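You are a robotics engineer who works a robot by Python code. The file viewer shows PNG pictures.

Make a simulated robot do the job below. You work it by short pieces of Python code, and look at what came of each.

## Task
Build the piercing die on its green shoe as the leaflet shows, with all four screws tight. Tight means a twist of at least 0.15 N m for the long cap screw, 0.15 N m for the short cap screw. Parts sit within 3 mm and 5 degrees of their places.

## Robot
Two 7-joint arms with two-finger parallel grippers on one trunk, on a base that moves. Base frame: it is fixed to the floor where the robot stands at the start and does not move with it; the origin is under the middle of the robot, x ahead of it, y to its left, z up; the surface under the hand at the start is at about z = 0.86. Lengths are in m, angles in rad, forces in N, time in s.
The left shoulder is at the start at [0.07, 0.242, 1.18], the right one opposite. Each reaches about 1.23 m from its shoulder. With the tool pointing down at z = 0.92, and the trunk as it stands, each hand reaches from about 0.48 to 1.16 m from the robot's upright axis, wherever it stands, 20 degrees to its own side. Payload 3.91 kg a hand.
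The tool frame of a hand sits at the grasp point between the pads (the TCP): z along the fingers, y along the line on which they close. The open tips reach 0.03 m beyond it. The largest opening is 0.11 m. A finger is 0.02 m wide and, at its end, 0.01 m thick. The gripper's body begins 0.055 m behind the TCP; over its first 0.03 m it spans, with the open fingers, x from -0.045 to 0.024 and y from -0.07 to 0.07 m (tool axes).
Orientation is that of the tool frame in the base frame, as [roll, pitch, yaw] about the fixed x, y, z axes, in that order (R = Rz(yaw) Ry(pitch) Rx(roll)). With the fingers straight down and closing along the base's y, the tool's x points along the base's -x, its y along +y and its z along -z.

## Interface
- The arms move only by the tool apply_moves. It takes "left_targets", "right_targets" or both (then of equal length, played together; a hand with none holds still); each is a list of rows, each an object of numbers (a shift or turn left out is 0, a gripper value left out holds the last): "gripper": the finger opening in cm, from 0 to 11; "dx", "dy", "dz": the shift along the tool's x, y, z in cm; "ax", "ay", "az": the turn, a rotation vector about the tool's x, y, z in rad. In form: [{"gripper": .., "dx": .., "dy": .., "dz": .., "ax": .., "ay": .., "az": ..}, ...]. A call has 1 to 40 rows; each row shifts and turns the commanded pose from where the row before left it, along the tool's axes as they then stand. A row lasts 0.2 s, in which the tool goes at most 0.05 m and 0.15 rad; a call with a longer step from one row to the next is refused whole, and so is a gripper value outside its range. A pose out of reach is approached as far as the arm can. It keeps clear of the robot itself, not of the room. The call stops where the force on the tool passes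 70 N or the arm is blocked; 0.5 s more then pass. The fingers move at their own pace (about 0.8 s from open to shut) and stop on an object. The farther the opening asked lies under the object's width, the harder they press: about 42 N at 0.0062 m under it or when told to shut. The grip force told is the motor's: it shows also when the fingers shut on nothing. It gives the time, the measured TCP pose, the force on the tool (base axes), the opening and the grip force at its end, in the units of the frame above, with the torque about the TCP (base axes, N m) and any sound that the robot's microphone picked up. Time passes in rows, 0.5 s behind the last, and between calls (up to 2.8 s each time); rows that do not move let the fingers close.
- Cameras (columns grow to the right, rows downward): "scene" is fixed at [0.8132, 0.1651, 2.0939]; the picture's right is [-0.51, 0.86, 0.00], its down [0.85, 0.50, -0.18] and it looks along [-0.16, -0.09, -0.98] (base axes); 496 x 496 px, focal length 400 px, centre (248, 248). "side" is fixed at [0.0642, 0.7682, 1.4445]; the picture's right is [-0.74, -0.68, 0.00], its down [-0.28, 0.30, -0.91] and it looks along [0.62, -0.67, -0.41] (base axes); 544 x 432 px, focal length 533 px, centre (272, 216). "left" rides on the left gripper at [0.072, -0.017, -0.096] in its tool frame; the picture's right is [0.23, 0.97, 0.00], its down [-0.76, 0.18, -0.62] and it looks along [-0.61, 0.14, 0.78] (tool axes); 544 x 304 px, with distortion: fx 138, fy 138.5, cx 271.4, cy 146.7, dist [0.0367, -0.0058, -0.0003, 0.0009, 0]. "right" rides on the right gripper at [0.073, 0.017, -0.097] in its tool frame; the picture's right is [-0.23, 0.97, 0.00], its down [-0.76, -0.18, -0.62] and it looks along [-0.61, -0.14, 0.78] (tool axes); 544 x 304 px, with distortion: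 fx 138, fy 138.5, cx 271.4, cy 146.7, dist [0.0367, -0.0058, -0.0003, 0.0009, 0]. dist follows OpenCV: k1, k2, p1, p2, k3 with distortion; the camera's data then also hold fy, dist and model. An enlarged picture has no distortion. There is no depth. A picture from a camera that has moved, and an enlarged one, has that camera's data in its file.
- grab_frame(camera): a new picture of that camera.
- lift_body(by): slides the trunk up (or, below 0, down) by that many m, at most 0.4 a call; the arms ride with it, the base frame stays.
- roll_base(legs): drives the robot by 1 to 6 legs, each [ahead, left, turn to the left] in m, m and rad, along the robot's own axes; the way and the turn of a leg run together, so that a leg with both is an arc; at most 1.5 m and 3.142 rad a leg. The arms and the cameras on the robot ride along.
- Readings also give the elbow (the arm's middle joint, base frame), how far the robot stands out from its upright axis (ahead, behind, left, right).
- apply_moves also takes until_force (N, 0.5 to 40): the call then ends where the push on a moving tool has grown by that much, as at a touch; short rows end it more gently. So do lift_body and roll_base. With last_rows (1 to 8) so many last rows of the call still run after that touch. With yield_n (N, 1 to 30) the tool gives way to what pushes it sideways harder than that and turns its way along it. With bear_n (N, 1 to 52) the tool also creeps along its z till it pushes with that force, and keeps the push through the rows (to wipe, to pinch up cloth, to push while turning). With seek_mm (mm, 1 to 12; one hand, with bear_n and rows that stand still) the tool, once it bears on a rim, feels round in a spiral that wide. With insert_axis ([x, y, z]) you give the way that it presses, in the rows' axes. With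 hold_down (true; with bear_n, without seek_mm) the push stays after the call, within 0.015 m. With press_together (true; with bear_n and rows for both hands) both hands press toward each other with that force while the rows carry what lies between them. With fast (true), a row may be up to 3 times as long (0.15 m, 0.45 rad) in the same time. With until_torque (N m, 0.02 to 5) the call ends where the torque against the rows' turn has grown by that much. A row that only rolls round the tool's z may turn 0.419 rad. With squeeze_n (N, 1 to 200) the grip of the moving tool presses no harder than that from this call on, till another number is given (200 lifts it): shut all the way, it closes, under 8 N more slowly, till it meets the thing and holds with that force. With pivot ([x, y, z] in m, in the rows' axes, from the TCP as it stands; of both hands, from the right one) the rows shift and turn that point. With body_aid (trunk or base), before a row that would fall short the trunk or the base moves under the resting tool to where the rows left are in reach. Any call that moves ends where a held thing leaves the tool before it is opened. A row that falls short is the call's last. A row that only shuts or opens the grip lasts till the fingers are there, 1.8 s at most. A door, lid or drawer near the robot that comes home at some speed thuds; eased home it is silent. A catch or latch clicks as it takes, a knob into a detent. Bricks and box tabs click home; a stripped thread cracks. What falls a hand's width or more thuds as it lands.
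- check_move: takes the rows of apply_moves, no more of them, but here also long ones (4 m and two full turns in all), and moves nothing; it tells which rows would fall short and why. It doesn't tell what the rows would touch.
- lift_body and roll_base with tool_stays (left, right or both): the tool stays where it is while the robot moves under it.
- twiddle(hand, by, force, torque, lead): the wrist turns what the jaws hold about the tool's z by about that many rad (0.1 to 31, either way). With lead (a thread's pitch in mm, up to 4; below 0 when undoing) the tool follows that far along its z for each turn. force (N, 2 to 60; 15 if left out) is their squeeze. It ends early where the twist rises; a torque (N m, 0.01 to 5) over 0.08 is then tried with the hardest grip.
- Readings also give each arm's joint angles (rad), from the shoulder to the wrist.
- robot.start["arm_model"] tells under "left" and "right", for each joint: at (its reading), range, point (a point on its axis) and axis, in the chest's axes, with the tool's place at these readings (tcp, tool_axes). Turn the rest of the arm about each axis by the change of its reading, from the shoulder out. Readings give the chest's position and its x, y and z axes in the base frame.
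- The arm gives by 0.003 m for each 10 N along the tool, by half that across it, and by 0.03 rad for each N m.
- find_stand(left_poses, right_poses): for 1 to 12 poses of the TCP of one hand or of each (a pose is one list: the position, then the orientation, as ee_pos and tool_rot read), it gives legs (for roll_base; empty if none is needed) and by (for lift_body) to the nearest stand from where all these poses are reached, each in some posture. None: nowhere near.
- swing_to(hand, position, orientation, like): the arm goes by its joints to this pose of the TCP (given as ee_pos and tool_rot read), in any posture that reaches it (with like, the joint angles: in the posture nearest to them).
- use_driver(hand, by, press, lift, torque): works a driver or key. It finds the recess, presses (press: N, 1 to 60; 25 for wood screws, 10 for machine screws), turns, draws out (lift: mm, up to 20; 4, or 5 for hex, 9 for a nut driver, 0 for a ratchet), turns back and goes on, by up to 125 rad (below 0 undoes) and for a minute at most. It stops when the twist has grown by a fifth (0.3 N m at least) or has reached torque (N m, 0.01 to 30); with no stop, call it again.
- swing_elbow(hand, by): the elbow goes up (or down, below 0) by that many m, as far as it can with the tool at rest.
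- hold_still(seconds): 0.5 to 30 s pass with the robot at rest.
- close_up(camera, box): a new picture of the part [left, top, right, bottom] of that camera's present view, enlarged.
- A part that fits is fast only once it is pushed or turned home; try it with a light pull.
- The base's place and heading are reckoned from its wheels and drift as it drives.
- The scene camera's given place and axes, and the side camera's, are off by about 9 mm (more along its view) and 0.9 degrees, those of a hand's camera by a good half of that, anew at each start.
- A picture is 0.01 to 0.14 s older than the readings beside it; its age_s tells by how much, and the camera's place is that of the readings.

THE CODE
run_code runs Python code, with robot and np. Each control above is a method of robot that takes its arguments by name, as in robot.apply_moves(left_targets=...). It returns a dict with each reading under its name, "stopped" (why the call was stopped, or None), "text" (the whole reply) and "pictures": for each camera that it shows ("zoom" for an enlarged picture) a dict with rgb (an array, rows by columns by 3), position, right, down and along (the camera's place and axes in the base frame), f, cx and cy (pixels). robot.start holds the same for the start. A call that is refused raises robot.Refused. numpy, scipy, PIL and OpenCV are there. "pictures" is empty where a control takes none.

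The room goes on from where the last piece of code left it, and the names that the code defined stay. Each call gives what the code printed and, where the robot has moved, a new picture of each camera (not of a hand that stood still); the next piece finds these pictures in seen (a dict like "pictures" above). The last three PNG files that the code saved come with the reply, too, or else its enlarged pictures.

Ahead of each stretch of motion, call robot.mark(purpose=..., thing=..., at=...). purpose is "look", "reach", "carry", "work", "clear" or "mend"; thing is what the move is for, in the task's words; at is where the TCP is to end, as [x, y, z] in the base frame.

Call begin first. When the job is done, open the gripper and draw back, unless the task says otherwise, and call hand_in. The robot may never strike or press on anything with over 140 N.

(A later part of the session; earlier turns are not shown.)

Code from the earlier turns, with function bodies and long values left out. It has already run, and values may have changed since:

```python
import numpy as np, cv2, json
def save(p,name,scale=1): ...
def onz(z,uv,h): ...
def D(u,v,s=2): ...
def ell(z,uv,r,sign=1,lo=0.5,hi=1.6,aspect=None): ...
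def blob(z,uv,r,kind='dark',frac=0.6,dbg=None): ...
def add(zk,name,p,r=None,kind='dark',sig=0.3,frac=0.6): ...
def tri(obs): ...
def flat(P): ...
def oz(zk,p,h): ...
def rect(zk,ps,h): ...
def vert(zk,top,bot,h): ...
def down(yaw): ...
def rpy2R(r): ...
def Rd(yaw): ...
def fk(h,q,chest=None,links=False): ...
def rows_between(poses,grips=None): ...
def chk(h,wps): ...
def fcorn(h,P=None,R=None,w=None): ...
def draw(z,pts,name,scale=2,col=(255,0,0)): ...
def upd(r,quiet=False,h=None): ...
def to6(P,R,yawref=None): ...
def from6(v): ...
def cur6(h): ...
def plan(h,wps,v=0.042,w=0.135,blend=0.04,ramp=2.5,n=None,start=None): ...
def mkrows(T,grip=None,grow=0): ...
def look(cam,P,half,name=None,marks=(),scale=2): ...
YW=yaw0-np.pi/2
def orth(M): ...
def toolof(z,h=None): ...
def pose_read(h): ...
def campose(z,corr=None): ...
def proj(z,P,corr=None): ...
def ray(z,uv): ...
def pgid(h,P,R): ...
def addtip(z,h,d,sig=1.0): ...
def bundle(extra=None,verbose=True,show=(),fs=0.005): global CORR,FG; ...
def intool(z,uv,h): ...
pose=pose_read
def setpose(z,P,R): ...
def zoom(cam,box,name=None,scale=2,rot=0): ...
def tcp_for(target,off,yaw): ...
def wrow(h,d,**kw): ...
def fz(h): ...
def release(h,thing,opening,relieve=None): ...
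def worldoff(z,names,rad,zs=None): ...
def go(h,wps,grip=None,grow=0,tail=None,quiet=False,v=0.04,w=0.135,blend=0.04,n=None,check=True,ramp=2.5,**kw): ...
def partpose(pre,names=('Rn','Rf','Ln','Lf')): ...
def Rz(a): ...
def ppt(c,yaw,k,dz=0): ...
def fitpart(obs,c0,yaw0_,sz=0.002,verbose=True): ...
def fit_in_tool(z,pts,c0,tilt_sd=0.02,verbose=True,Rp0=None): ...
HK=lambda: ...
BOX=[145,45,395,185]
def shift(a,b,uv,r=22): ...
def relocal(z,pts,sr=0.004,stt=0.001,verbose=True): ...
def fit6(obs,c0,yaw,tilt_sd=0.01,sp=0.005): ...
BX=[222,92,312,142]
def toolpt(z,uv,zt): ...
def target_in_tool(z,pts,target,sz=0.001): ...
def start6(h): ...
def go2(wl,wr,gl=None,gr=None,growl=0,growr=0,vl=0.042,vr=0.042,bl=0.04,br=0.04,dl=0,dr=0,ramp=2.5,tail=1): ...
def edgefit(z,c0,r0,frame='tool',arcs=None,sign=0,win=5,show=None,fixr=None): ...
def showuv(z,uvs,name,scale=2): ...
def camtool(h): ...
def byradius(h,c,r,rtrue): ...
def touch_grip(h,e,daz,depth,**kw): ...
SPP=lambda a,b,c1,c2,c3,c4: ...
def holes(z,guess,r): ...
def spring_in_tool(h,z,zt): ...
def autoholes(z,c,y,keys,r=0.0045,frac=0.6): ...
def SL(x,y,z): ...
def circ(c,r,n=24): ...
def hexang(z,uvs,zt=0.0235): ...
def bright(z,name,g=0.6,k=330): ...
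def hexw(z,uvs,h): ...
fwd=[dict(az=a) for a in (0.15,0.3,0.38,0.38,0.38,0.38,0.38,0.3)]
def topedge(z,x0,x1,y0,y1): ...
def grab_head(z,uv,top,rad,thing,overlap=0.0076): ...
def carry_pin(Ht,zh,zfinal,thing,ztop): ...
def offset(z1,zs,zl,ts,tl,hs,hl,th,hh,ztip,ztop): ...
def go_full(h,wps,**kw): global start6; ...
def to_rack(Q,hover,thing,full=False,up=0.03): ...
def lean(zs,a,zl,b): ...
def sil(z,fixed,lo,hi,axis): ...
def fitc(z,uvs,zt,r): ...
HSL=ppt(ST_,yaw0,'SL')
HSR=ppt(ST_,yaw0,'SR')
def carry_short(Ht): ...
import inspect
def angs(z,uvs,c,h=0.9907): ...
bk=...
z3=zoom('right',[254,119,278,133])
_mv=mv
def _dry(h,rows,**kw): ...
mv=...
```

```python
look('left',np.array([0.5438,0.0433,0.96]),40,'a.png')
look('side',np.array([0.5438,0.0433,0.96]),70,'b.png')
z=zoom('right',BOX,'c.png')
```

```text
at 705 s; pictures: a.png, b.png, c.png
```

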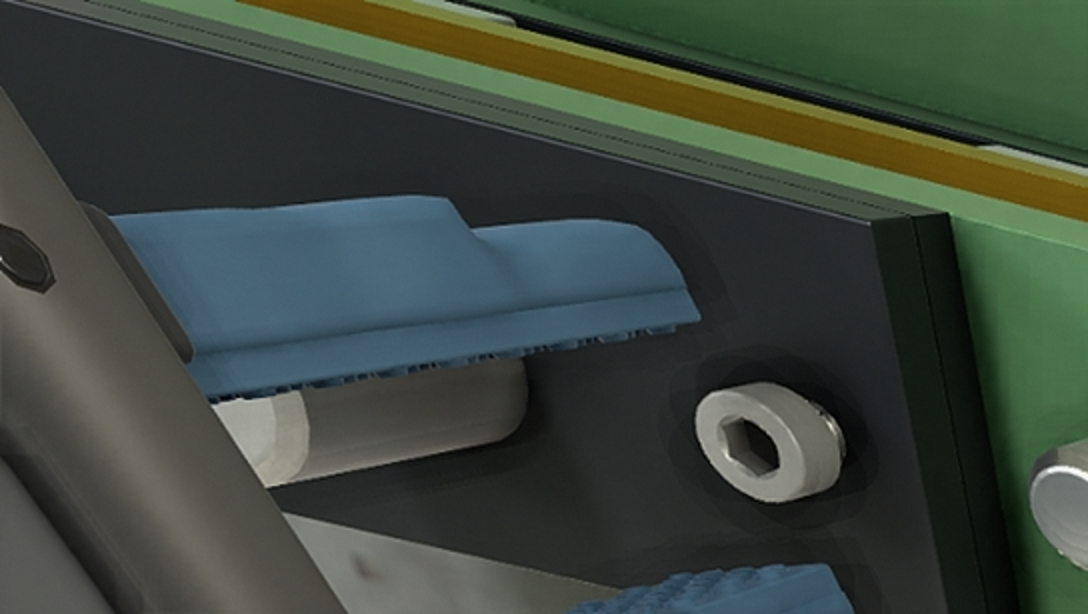

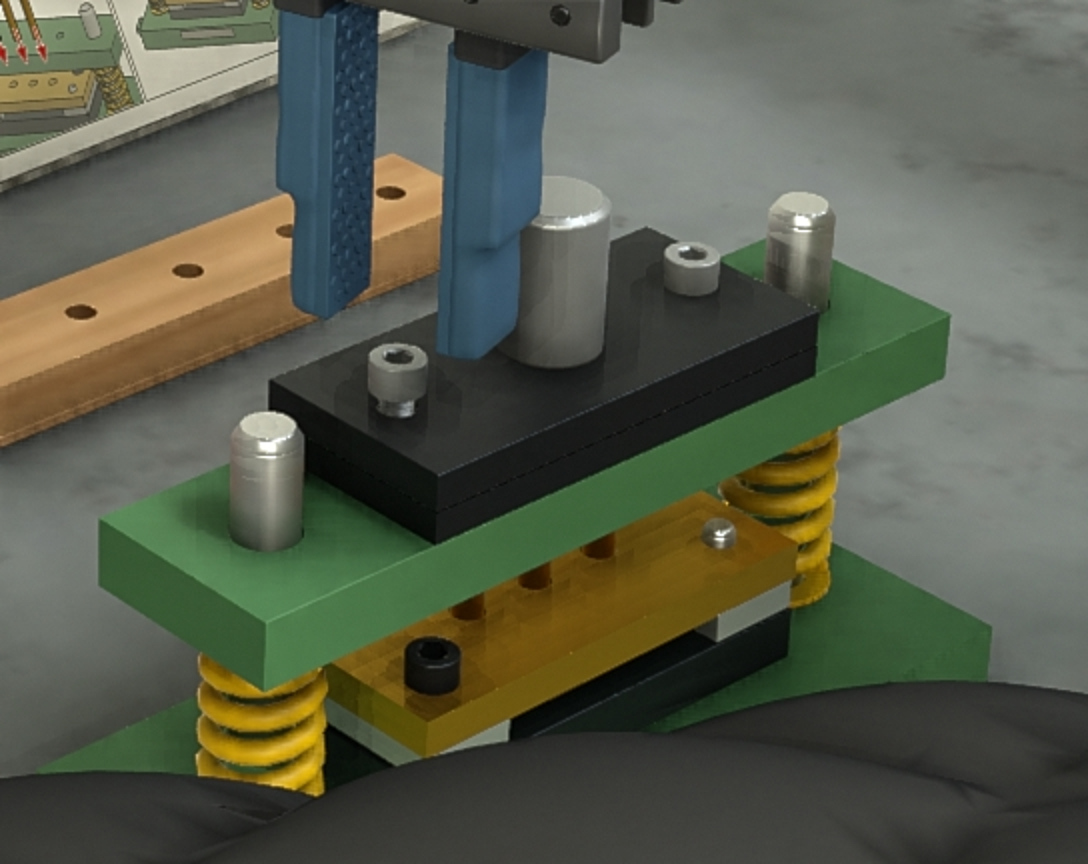

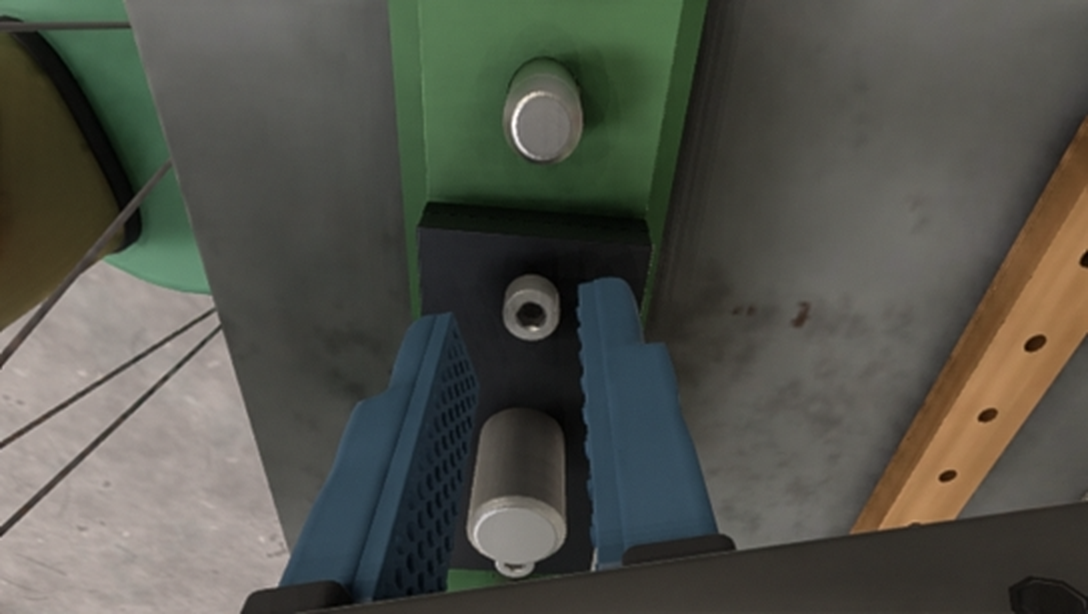

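```python
c=np.array([0.5353,-0.004,1.0148,-3.8736,0.0116,0.011])
T=plan('right',[[c[0],c[1],1.068,c[3]+0.3,0,0],[HSL[0],HSL[1],1.068,YW+0.3,0,0],[HSL[0],HSL[1],1.036,YW+0.3,0,0]],blend=0.012,v=0.04,start=c)
rows=mkrows(T,2.6,0)
for r_ in rows[:6]: print({k:round(float(v),3) for k,v in r_.items()})
zs=look('side',np.array([0.536,-0.004,0.9905]),12,'a.png')
z=zoom('right',BX,'b.png')
```

```text
{'dx': 0.008, 'dy': 0.008, 'dz': -0.713, 'ax': 0.002, 'ay': -0.001, 'az': -0.04, 'gripper': 2.6}
{'dx': 0.018, 'dy': 0.019, 'dz': -1.867, 'ax': 0.005, 'ay': -0.003, 'az': -0.105}
{'dx': -0.016, 'dy': -0.05, 'dz': -2.041, 'ax': 0.005, 'ay': -0.004, 'az': -0.13}
{'dx': -0.124, 'dy': -0.428, 'dz': -0.555, 'ax': 0.001, 'ay': -0.001, 'az': -0.13}
{'dx': -0.084, 'dy': -0.545, 'dz': -0.14, 'ax': 0.0, 'ay': -0.0, 'az': -0.13}
{'dx': -0.013, 'dy': -0.586, 'dz': -0.005, 'ax': 0.0, 'ay': -0.0, 'az': -0.13}
at 705 s; pictures: a.png, b.png
```

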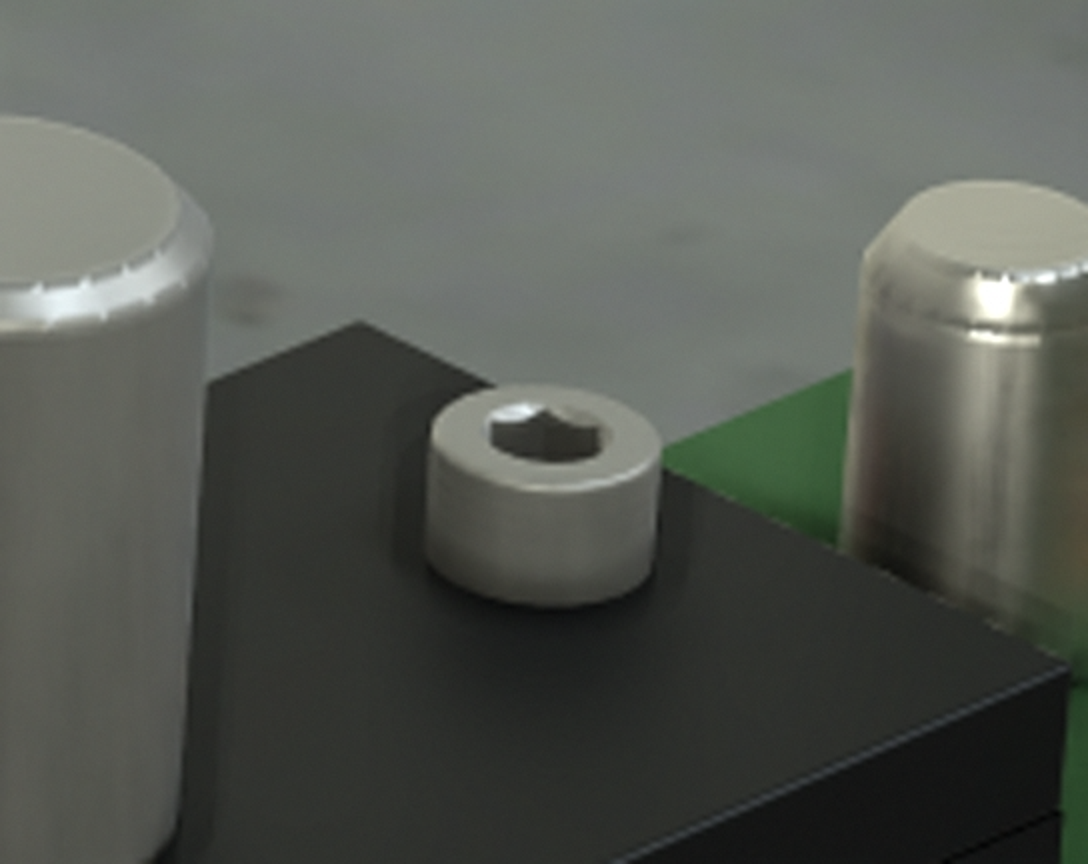

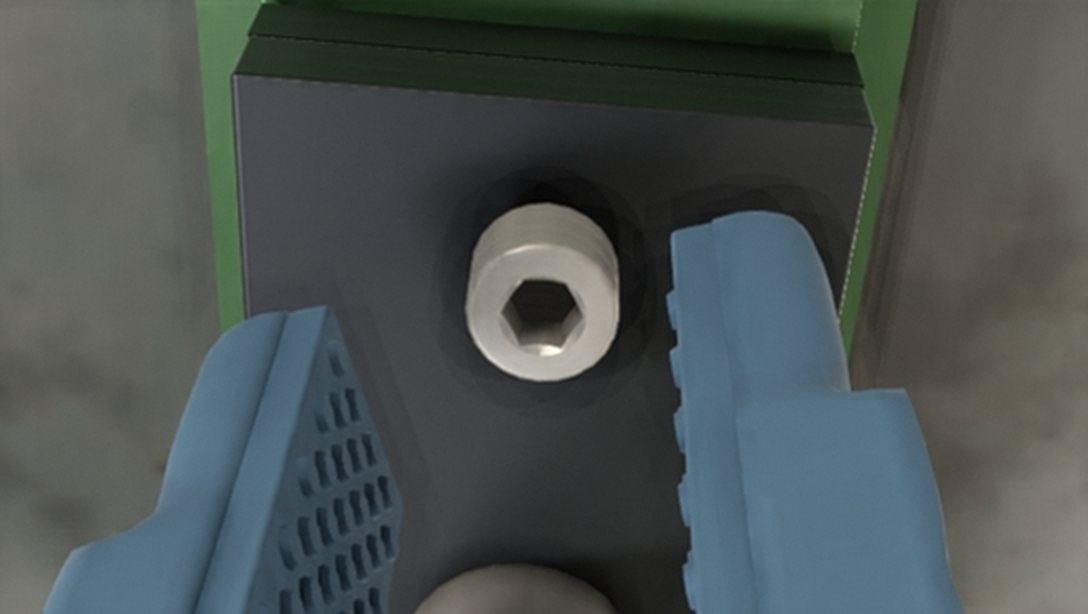

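```python
for top in (0.995,0.996,0.997):
    zt=cur6('right')[2]-top
    a=toolpt(z,D(542,315),zt); l=toolpt(z,D(467,308),zt); rr=toolpt(z,D(618,318),zt)
    print(top,np.round(a*1000,2),np.linalg.norm(l-rr)*1000)
```

```text
0.995 [ 0.03  0.61 40.9 ] 12.902182833739925
0.996 [ 0.53  0.76 39.9 ] 12.802571736872624
0.997 [ 1.02  0.92 38.9 ] 12.702960640005323
at 705 s; pictures: none, as the robot has not moved
```

```python
robot.mark(purpose='reach',thing='short cap screw',at=[0.5522,0.0905,1.019])
r=mv('right',[dict(dx=0.02,dy=0.05,dz=0.6),dict(dx=0.01,dy=0.02,dz=0.75,gripper=2.1),dict(dz=0.35),dict()])
z=zoom('right',BX,'b.png')
print(cur6('right'))
```

```text
t: 705.8 | right_ee_pos: [0.5532, 0.0903, 1.0175] | right_tool_rot: [-3.14, 0.007, 1.702] | right_contact_force: [-0.3, 0.2, 0.2] | right_moment: [-0.01, -0.02, 0.01] | right_gripper_width: 0.0207 | right_grip_force: 0.0 | right joints allow a turn about the tool's z of: [2.967, -2.967]
[ 0.5532  0.0903  1.0175 -1.4396 -0.0016 -0.007 ]
at 706 s; pictures: scene, right, side, b.png
```

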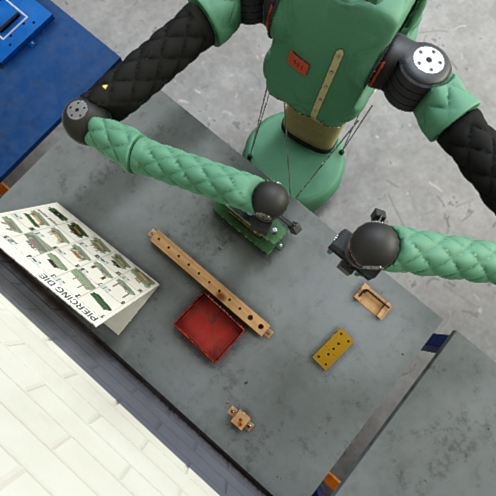

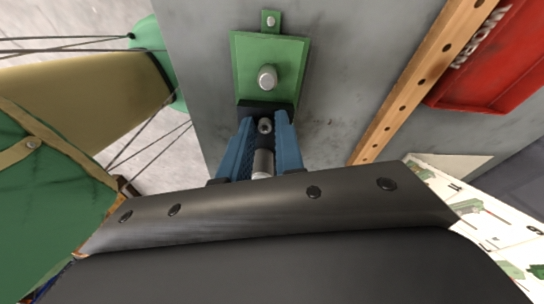

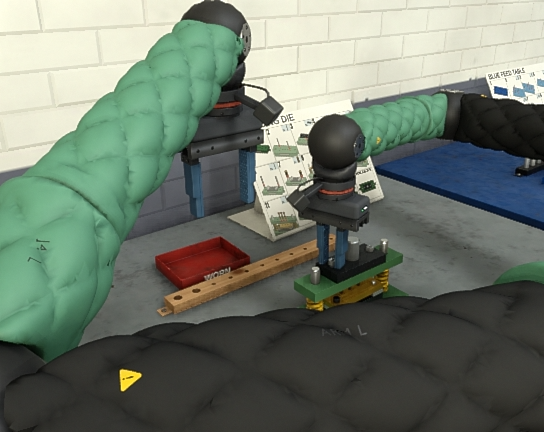

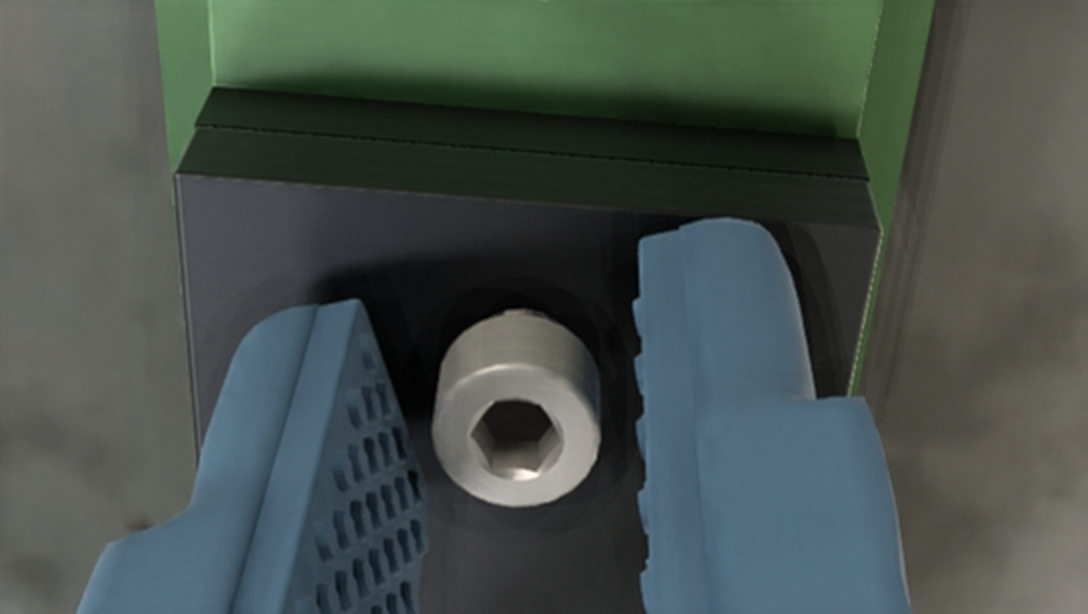

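```python
print(np.round(toolpt(z,D(517,437),1.0175-0.9955)*1000,2))
robot.mark(purpose='work',thing='short cap screw',at=[0.5526,0.0904,1.015])
r=robot.twiddle(hand='right',by=31,force=15,torque=0.25,lead=0.7)
upd(r,h='right')
print(cur6('right'))
z=zoom('right',BX,'z.png')
zs=look('side',np.array([0.5519,0.0906,0.99]),16,'a.png')
```

```text
[-0.16 -0.85 22.  ]
t: 771.2 | right_ee_pos: [0.5523, 0.0906, 1.0165] | right_tool_rot: [3.129, -0.012, -0.938] | right_contact_force: [0.0, 0.3, -0.6] | right_mean force: [-0.46, -0.45, -0.31] | right_moment: [0.01, 0.02, -0.02] | right_gripper_width: 0.0213 | right_grip_force: 0.1 | fingers rolled: 21.468 | strokes: 8
[0.5523 0.0906 1.0165 2.2036 0.0126 0.012 ]
at 771 s; pictures: scene, right, side, z.png, a.png
```

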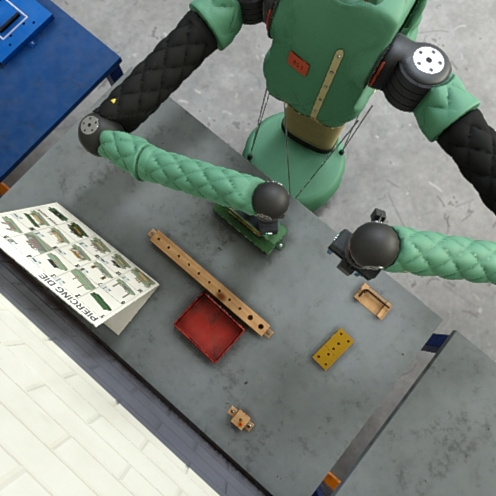

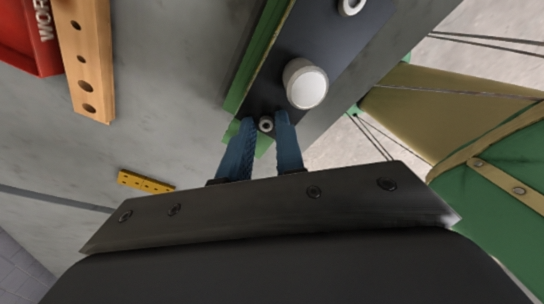

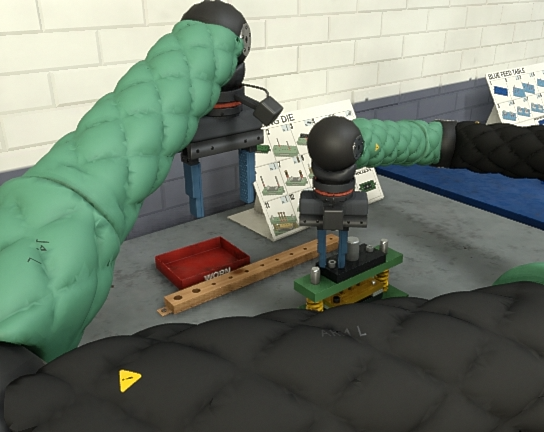

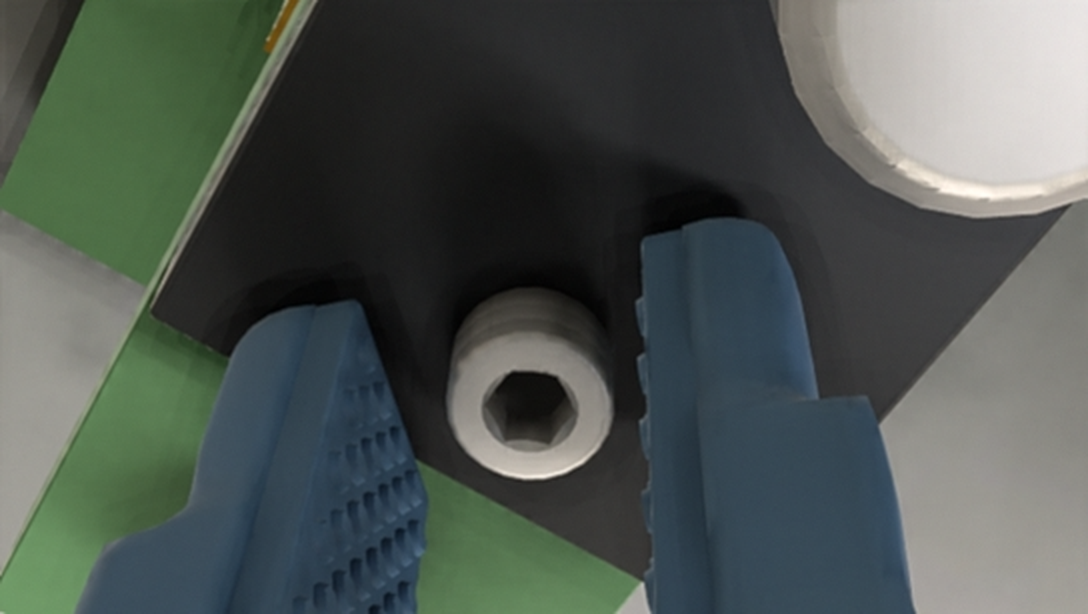

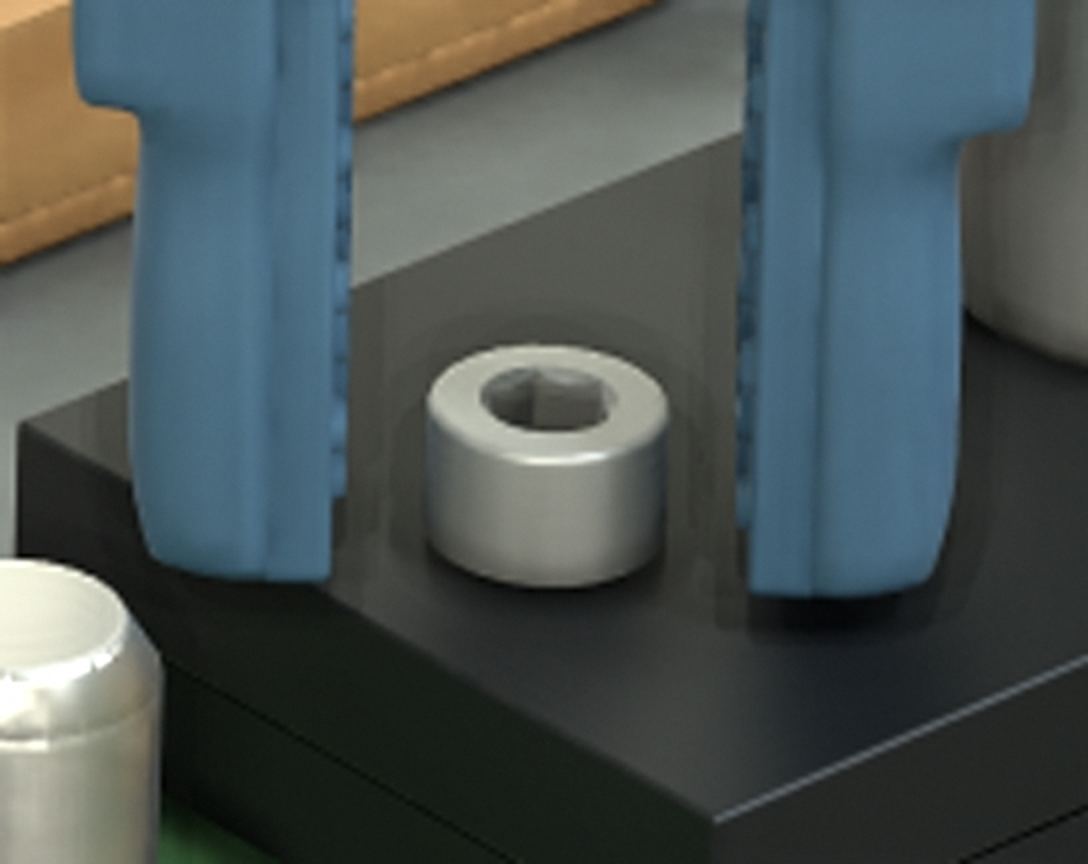

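```python
zR=zoom('right',[325,0,379,30],'a.png')
r=robot.twiddle(hand='right',by=14,force=20,torque=0.25,lead=0.6)
upd(r,h='right')
print(cur6('right'))
zA=zoom('right',[254,116,278,130]); bright(zA,'z.png')
```

```text
t: 805.6 | right_ee_pos: [0.5524, 0.091, 1.0143] | right_tool_rot: [-3.141, 0.013, 1.302] | right_contact_force: [-0.2, 0.9, 0.2] | right_mean force: [-0.38, -0.2, 0.35] | right_moment: [0.0, 0.01, -0.02] | right_gripper_width: 0.0209 | right_grip_force: 0.1 | fingers rolled: 3.351 | strokes: 4 | stopped: it turns too hard, or the strokes slip, at about 0.18 N m
[ 0.5524  0.091   1.0143 -1.8396 -0.0006 -0.013 ]
at 806 s; pictures: scene, right, side, a.png, z.png
```

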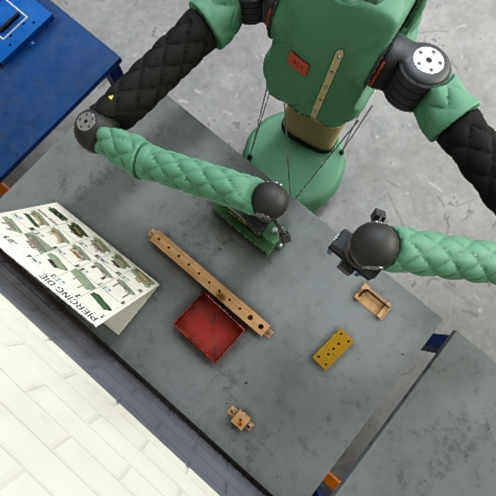

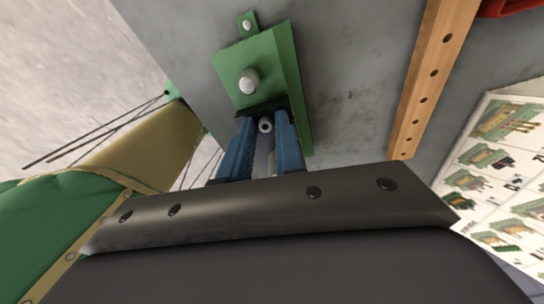

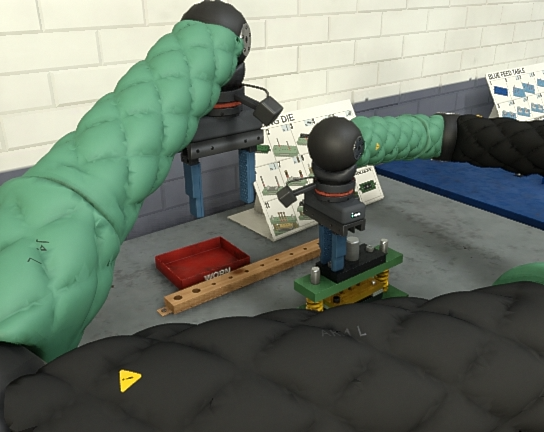

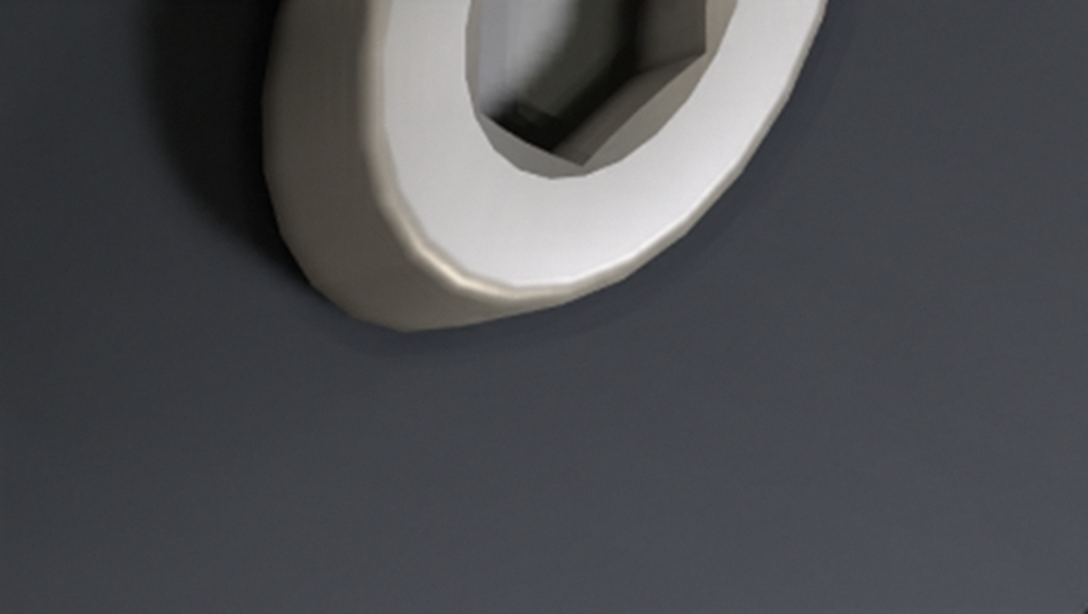

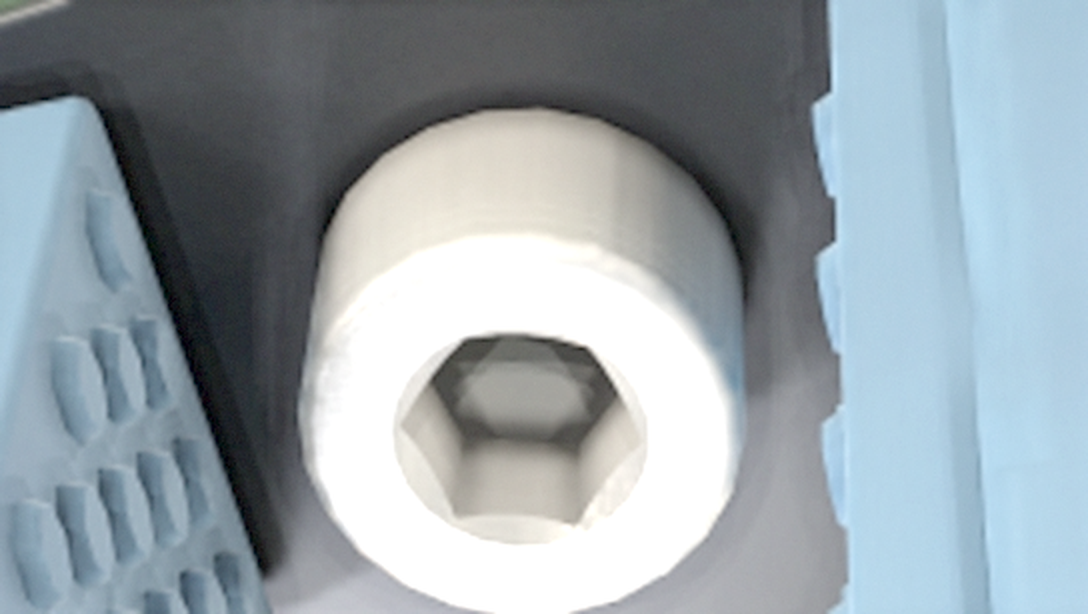

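```python
def pl(z,u,v,h):
    uv=D(u,v)
    d=np.array(z['along'])+np.array(z['right'])*(uv[0]-z['cx'])/z['f']+np.array(z['down'])*(uv[1]-z['cy'])/z['f']
    p=np.array(z['position']); return p+d*(h-p[2])/d[2]
P=[pl(zR,u,v,0.9905) for u,v in [(481,113),(584,166),(706,50)]]
for a,b in ((0,1),(1,2)):
    e=P[b]-P[a]; print(np.degrees(np.arctan2(e[1],e[0]))%60, np.linalg.norm(e)*1000)
print('right before',hexw(z3,[(526,188),(634,244),(632,354),(530,401),(425,348),(428,237)],0.9905))
print('left now',hexw(zA,[(464,337),(587,345),(641,436),(579,523),(455,515),(399,423)],0.9905))
r=mv('right',[dict(gripper=0,dz=-0.05)],squeeze_n=200)
z0=zoom('right',[254,119,278,133]); bright(z0,'a.png')
r=mv('right',[dict(az=0.2)]*11,until_torque=0.2)
z1=zoom('right',[254,119,278,133]); bright(z1,'b.png')
```

```text
4.97008647301908 3.791503157276523
5.250114885893993 3.8229869719147693
right before (np.float64(3.4), array([3.54, 3.52, 3.55, 3.54, 3.55, 3.48]))
left now (np.float64(27.8), array([3.5 , 3.5 , 3.51, 3.58, 3.55, 3.56]))
t: 806.2 | right_ee_pos: [0.553, 0.0914, 1.0139] | right_tool_rot: [3.14, 0.007, 1.303] | right_contact_force: [1.1, -1.0, 0.3] | right_moment: [0.1, 0.0, 0.02] | right_gripper_width: 0.0119 | right_grip_force: 42.1 | right joints allow a turn about the tool's z of: [2.618, -3.316]
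t: 807.1 | right_ee_pos: [0.5535, 0.0919, 1.0139] | right_tool_rot: [3.14, 0.009, 1.182] | right_contact_force: [0.2, 0.7, 2.4] | right_moment: [0.05, 0.09, -0.03] | right_gripper_width: 0.0113 | right_grip_force: 41.9 | right joints allow a turn about the tool's z of: [2.443, -3.491] | stopped in row 3 (right hand): the torque grew by the amount asked; the commanded pose is now the measured one
at 807 s; pictures: scene, right, side, a.png, b.png
```

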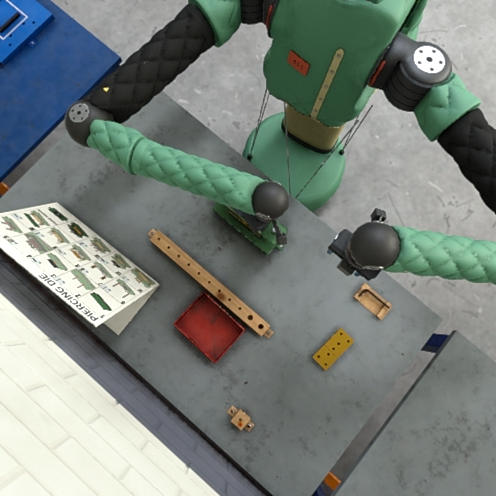

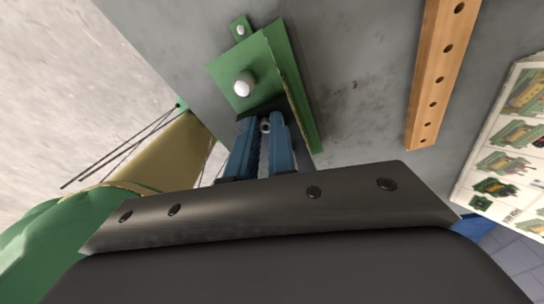

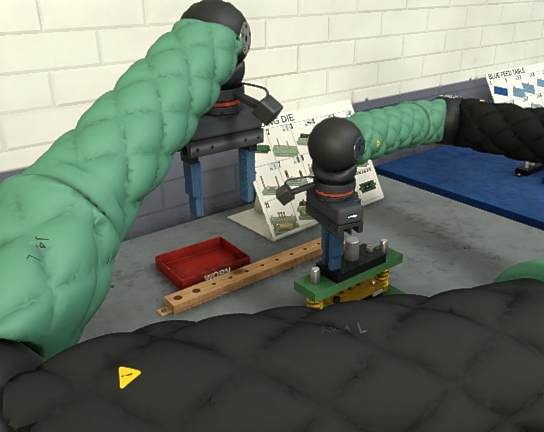

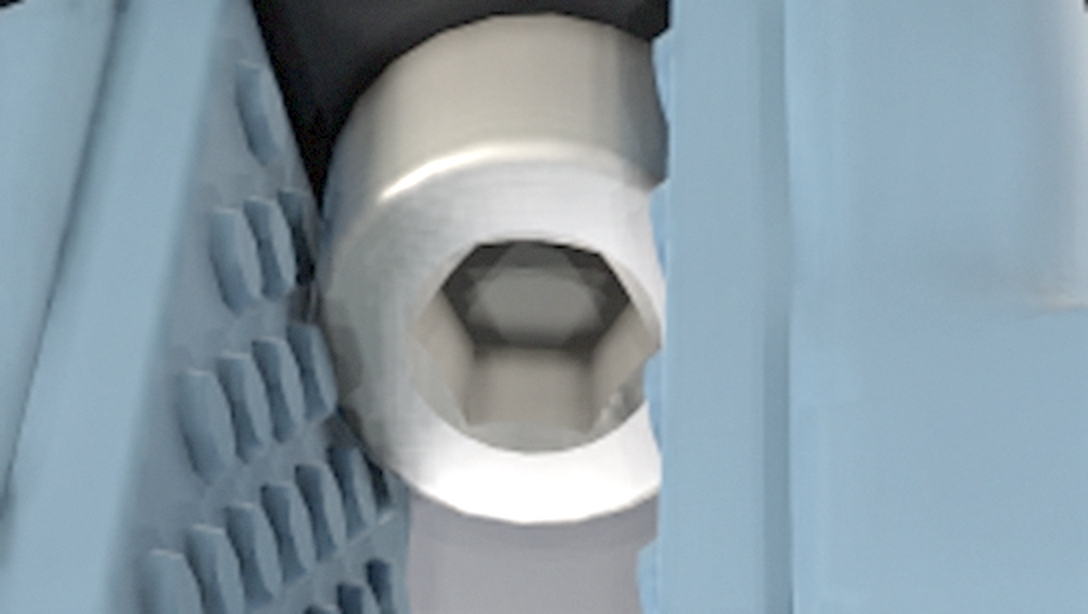

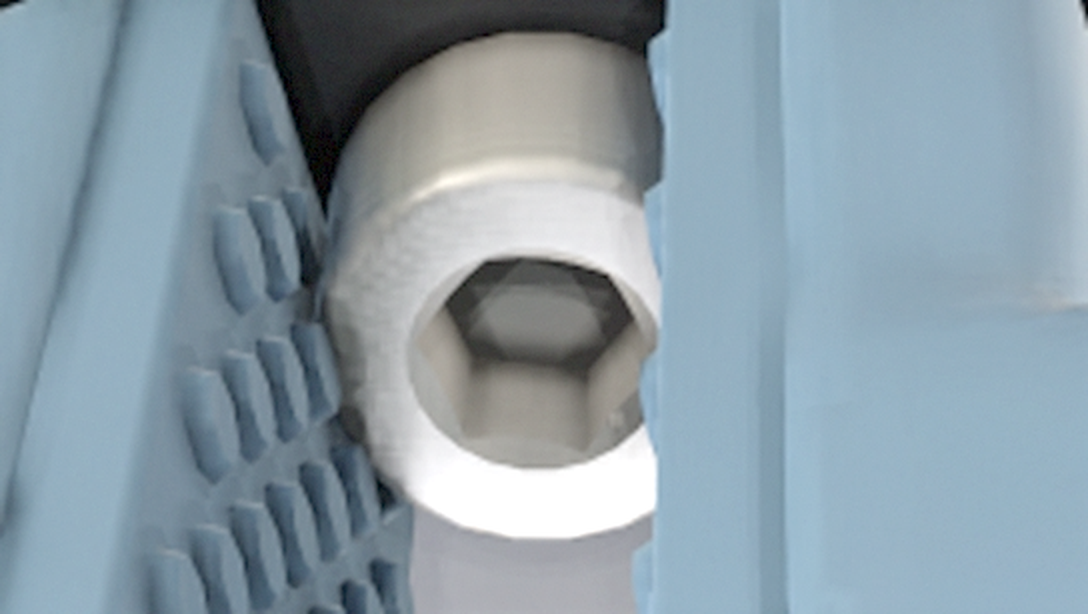

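```python
print('left',hexw(z1,[(483,260),(607,270),(657,365),(587,452),(461,440),(411,345)],0.9905))
r=mv('right',[dict(az=0.15,dz=-0.06)]+[dict(az=a) for a in (0.3,0.35,0.35,0.35,0.3,0.15)])
print(cur6('right'))
z2=zoom('right',[254,119,278,133]); bright(z2,'a.png')
```

```text
left (np.float64(18.4), array([3.51, 3.62, 3.59, 3.63, 3.67, 3.61]))
t: 808.8 | right_ee_pos: [0.5519, 0.091, 1.0143] | right_tool_rot: [3.128, -0.009, -0.767] | right_contact_force: [-3.4, -7.9, 0.3] | right_moment: [-0.13, 0.05, 0.1] | right_gripper_width: 0.0114 | right_grip_force: 42.0 | right joints allow a turn about the tool's z of: [0.524, -5.411]
[ 0.5519  0.091   1.0143 -3.9086  0.0136  0.009 ]
at 809 s; pictures: scene, right, side, a.png
```

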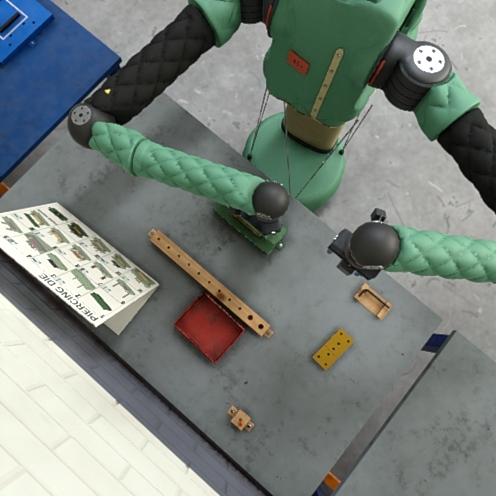

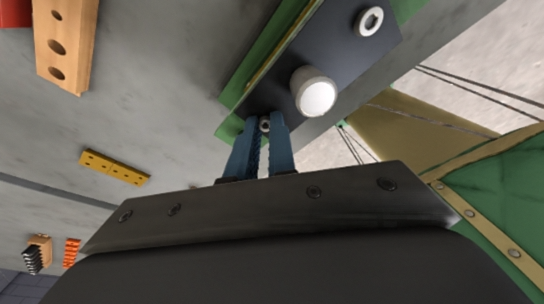

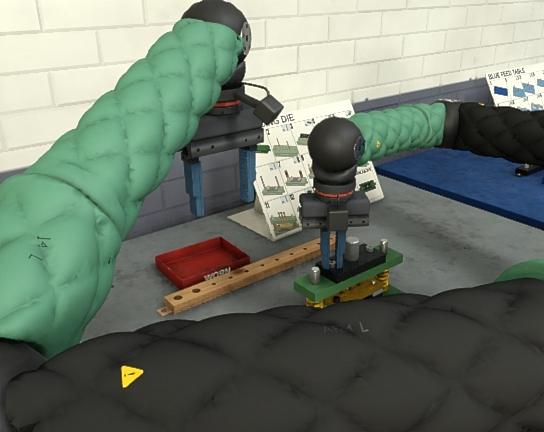

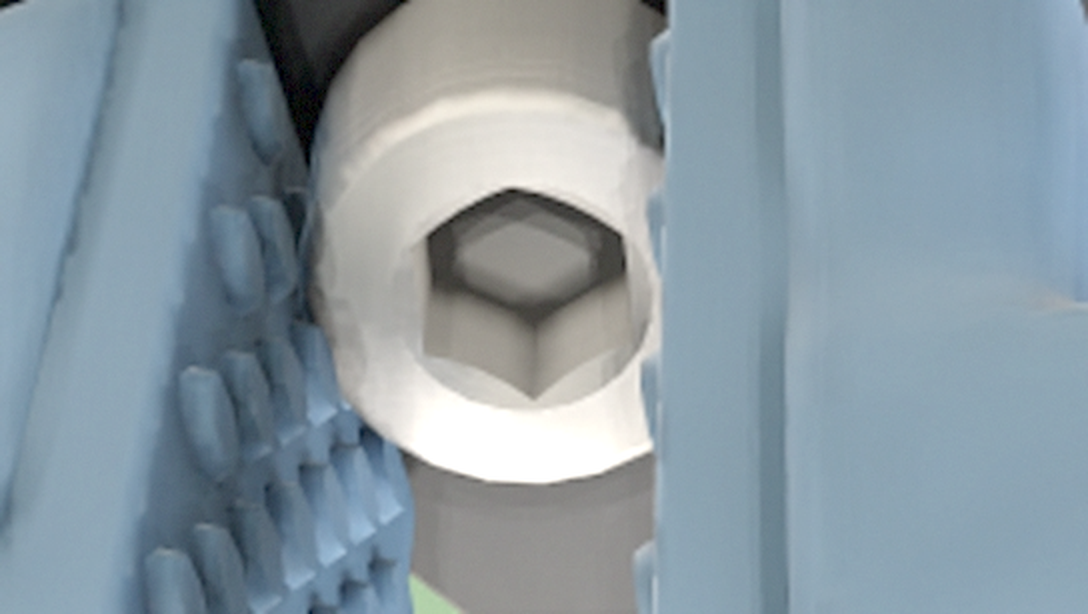

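```python
print('left',hexw(z2,[(514,188),(625,236),(632,345),(534,400),(424,353),(426,238)],0.9905))
zR=zoom('right',[345,3,399,43],'b.png')
p,R=pose('right')[:2] if isinstance(pose('right'),tuple) else (pose('right')[:3,3],pose('right')[:3,:3])
d=R.T@np.array([-0.04,-0.08,0])
bk=[dict(gripper=2.0),dict(az=-0.2,dx=float(d[0]),dy=float(d[1]))]+[dict(az=-a) for a in (0.41,0.41,0.41,0.41,0.41,0.3)]+[dict(az=-0.1,gripper=1.6),dict(gripper=0)]
r=mv('right',bk+fwd,squeeze_n=200)
print(cur6('right'))
z3=zoom('right',[254,119,278,133]); bright(z3,'a.png')
```

```text
left (np.float64(4.8), array([3.47, 3.47, 3.5 , 3.56, 3.61, 3.38]))
t: 814.3 | right_ee_pos: [0.5511, 0.0915, 1.0144] | right_tool_rot: [3.139, -0.003, -0.768] | right_contact_force: [0.5, 1.9, 0.4] | right_moment: [0.1, -0.06, 0.08] | right_gripper_width: 0.0117 | right_grip_force: 42.2 | right joints allow a turn about the tool's z of: [0.524, -5.411]
[ 0.5511  0.0915  1.0144 -3.9096  0.0026  0.003 ]
at 814 s; pictures: scene, side, b.png, a.png
```

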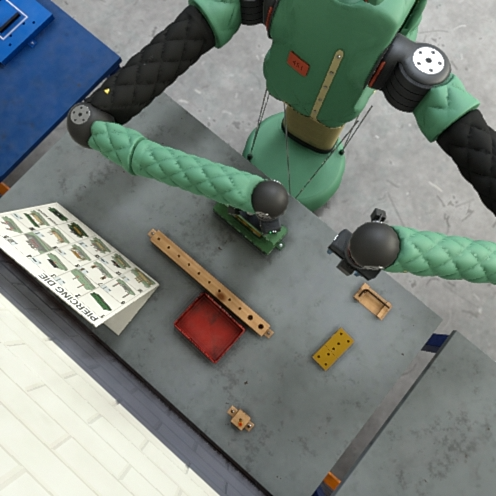

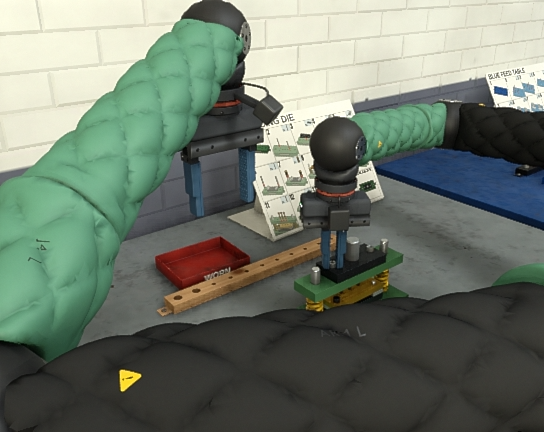

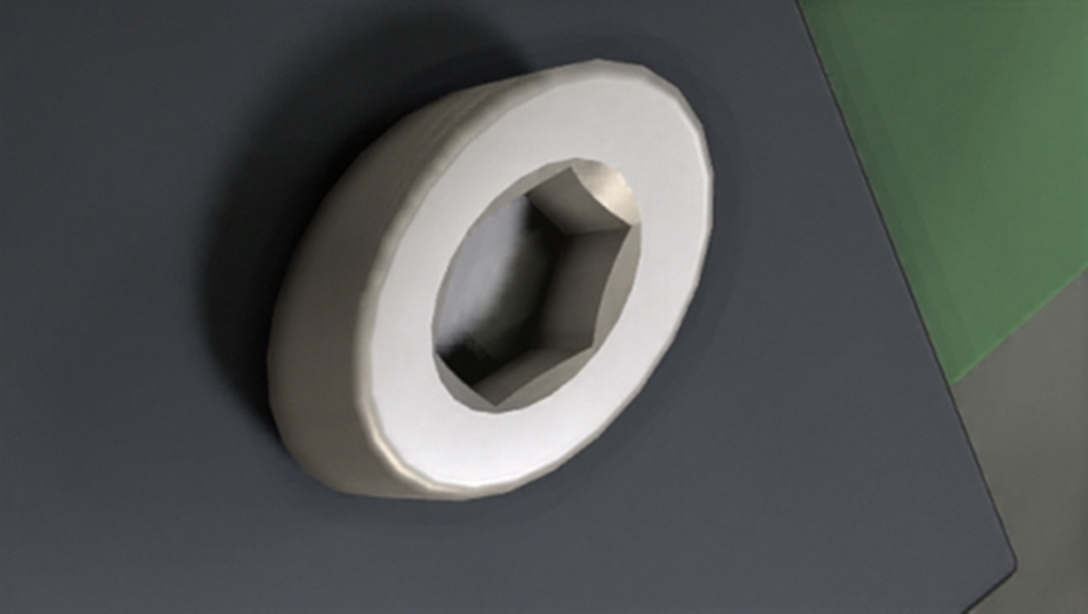

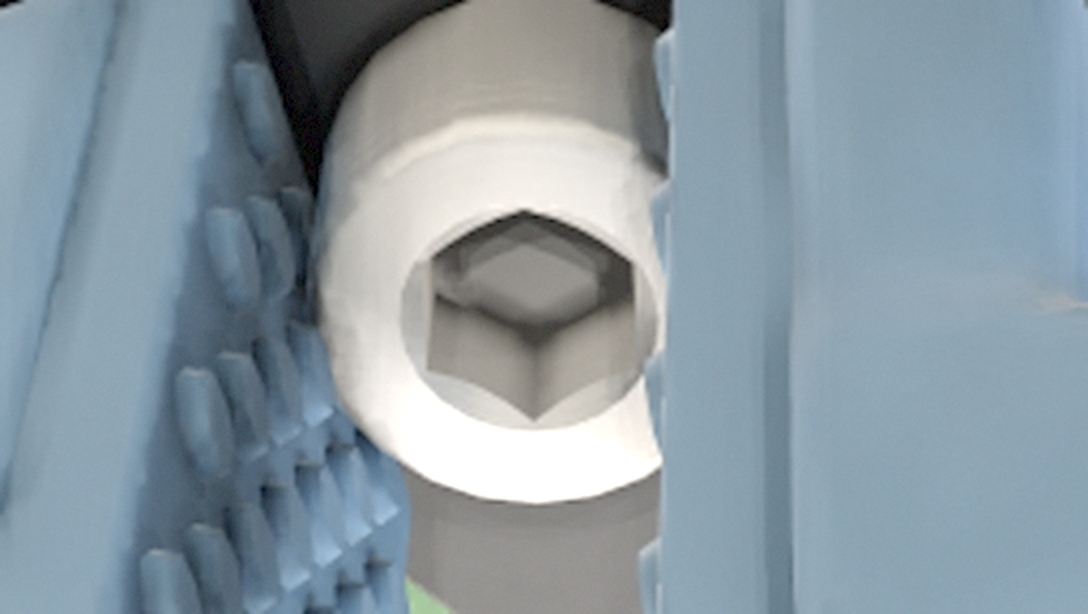

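```python
print('left',hexw(z3,[(525,210),(634,263),(637,371),(534,421),(427,371),(430,260)],0.9905))
print('right',hexw(zR,[(572,166),(631,226),(593,347),(497,405),(436,349),(473,226)],0.9905))
robot.mark(purpose='clear',thing='short cap screw',at=[0.52,-0.17,1.17])
r=mv('right',[dict(gripper=2.6)])
c=cur6('right'); print(c)
yawE=c[3]+0.75
r=go('right',[[c[0],c[1],1.085,c[3],0,0],[0.52,-0.17,1.17,yawE,0,0]],grip=6,grow=3,blend=0.025)
print(cur6('right'))
```

```text
left (np.float64(2.8), array([3.53, 3.51, 3.57, 3.55, 3.61, 3.44]))
right (np.float64(3.9), array([3.51, 3.5 , 3.61, 3.54, 3.57, 3.6 ]))
t: 814.8 | right_ee_pos: [0.551, 0.0898, 1.0146] | right_tool_rot: [3.137, -0.003, -0.768] | right_contact_force: [-0.2, -0.6, 0.5] | right_mean force: [0.84, 0.96, 0.53] | right_moment: [-0.01, 0.04, -0.02] | right_gripper_width: 0.026 | right_grip_force: 0.0 | right joints allow a turn about the tool's z of: [0.524, -5.411]
[ 0.551   0.0898  1.0146 -3.9096  0.0046  0.003 ]
t: 817.5 | right_ee_pos: [0.5227, -0.1692, 1.1691] | right_tool_rot: [3.133, 0.002, -0.014] | right_contact_force: [-0.2, -0.4, -0.2] | right_moment: [0.01, -0.02, 0.01] | right_gripper_width: 0.0596 | right_grip_force: 0.0 | right joints allow a turn about the tool's z of: [1.571, -4.538]
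  rows 11 err [ 2.7  0.8 -0.9  4.   8.6 -2. ]
[ 0.5227 -0.1692  1.1691 -3.1556  0.0086 -0.002 ]
at 817 s; pictures: scene, right, side
```

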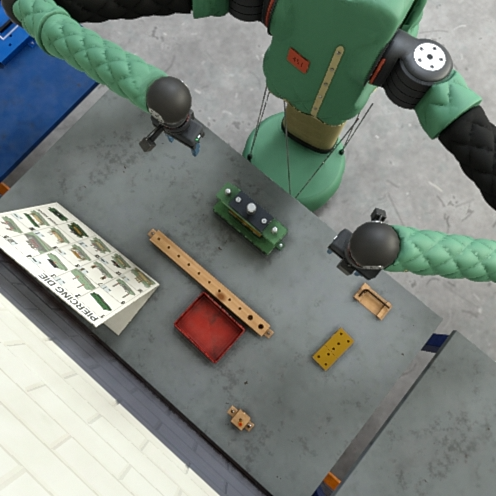

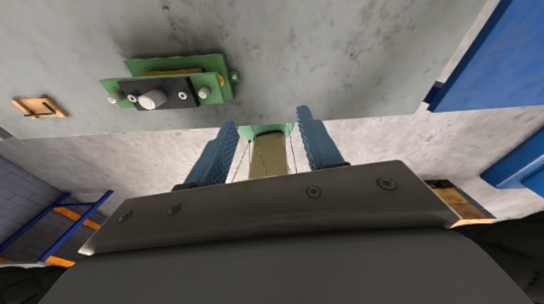

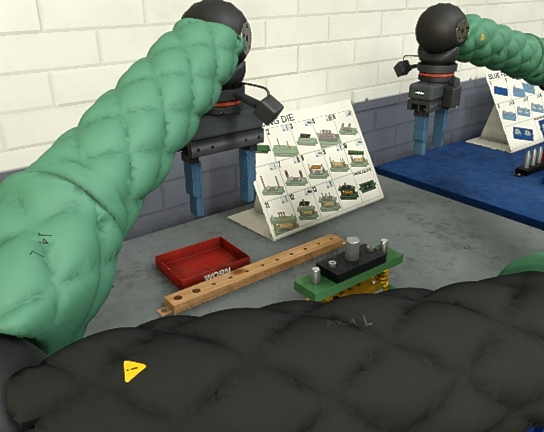

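```python
zoom('right',[90,40,250,130],'a.png')
look('left',np.array([0.5438,0.0433,0.94]),70,'b.png')
zoom('side',[285,225,415,315],'c.png')
```

```text
at 817 s; pictures: a.png, b.png, c.png
```

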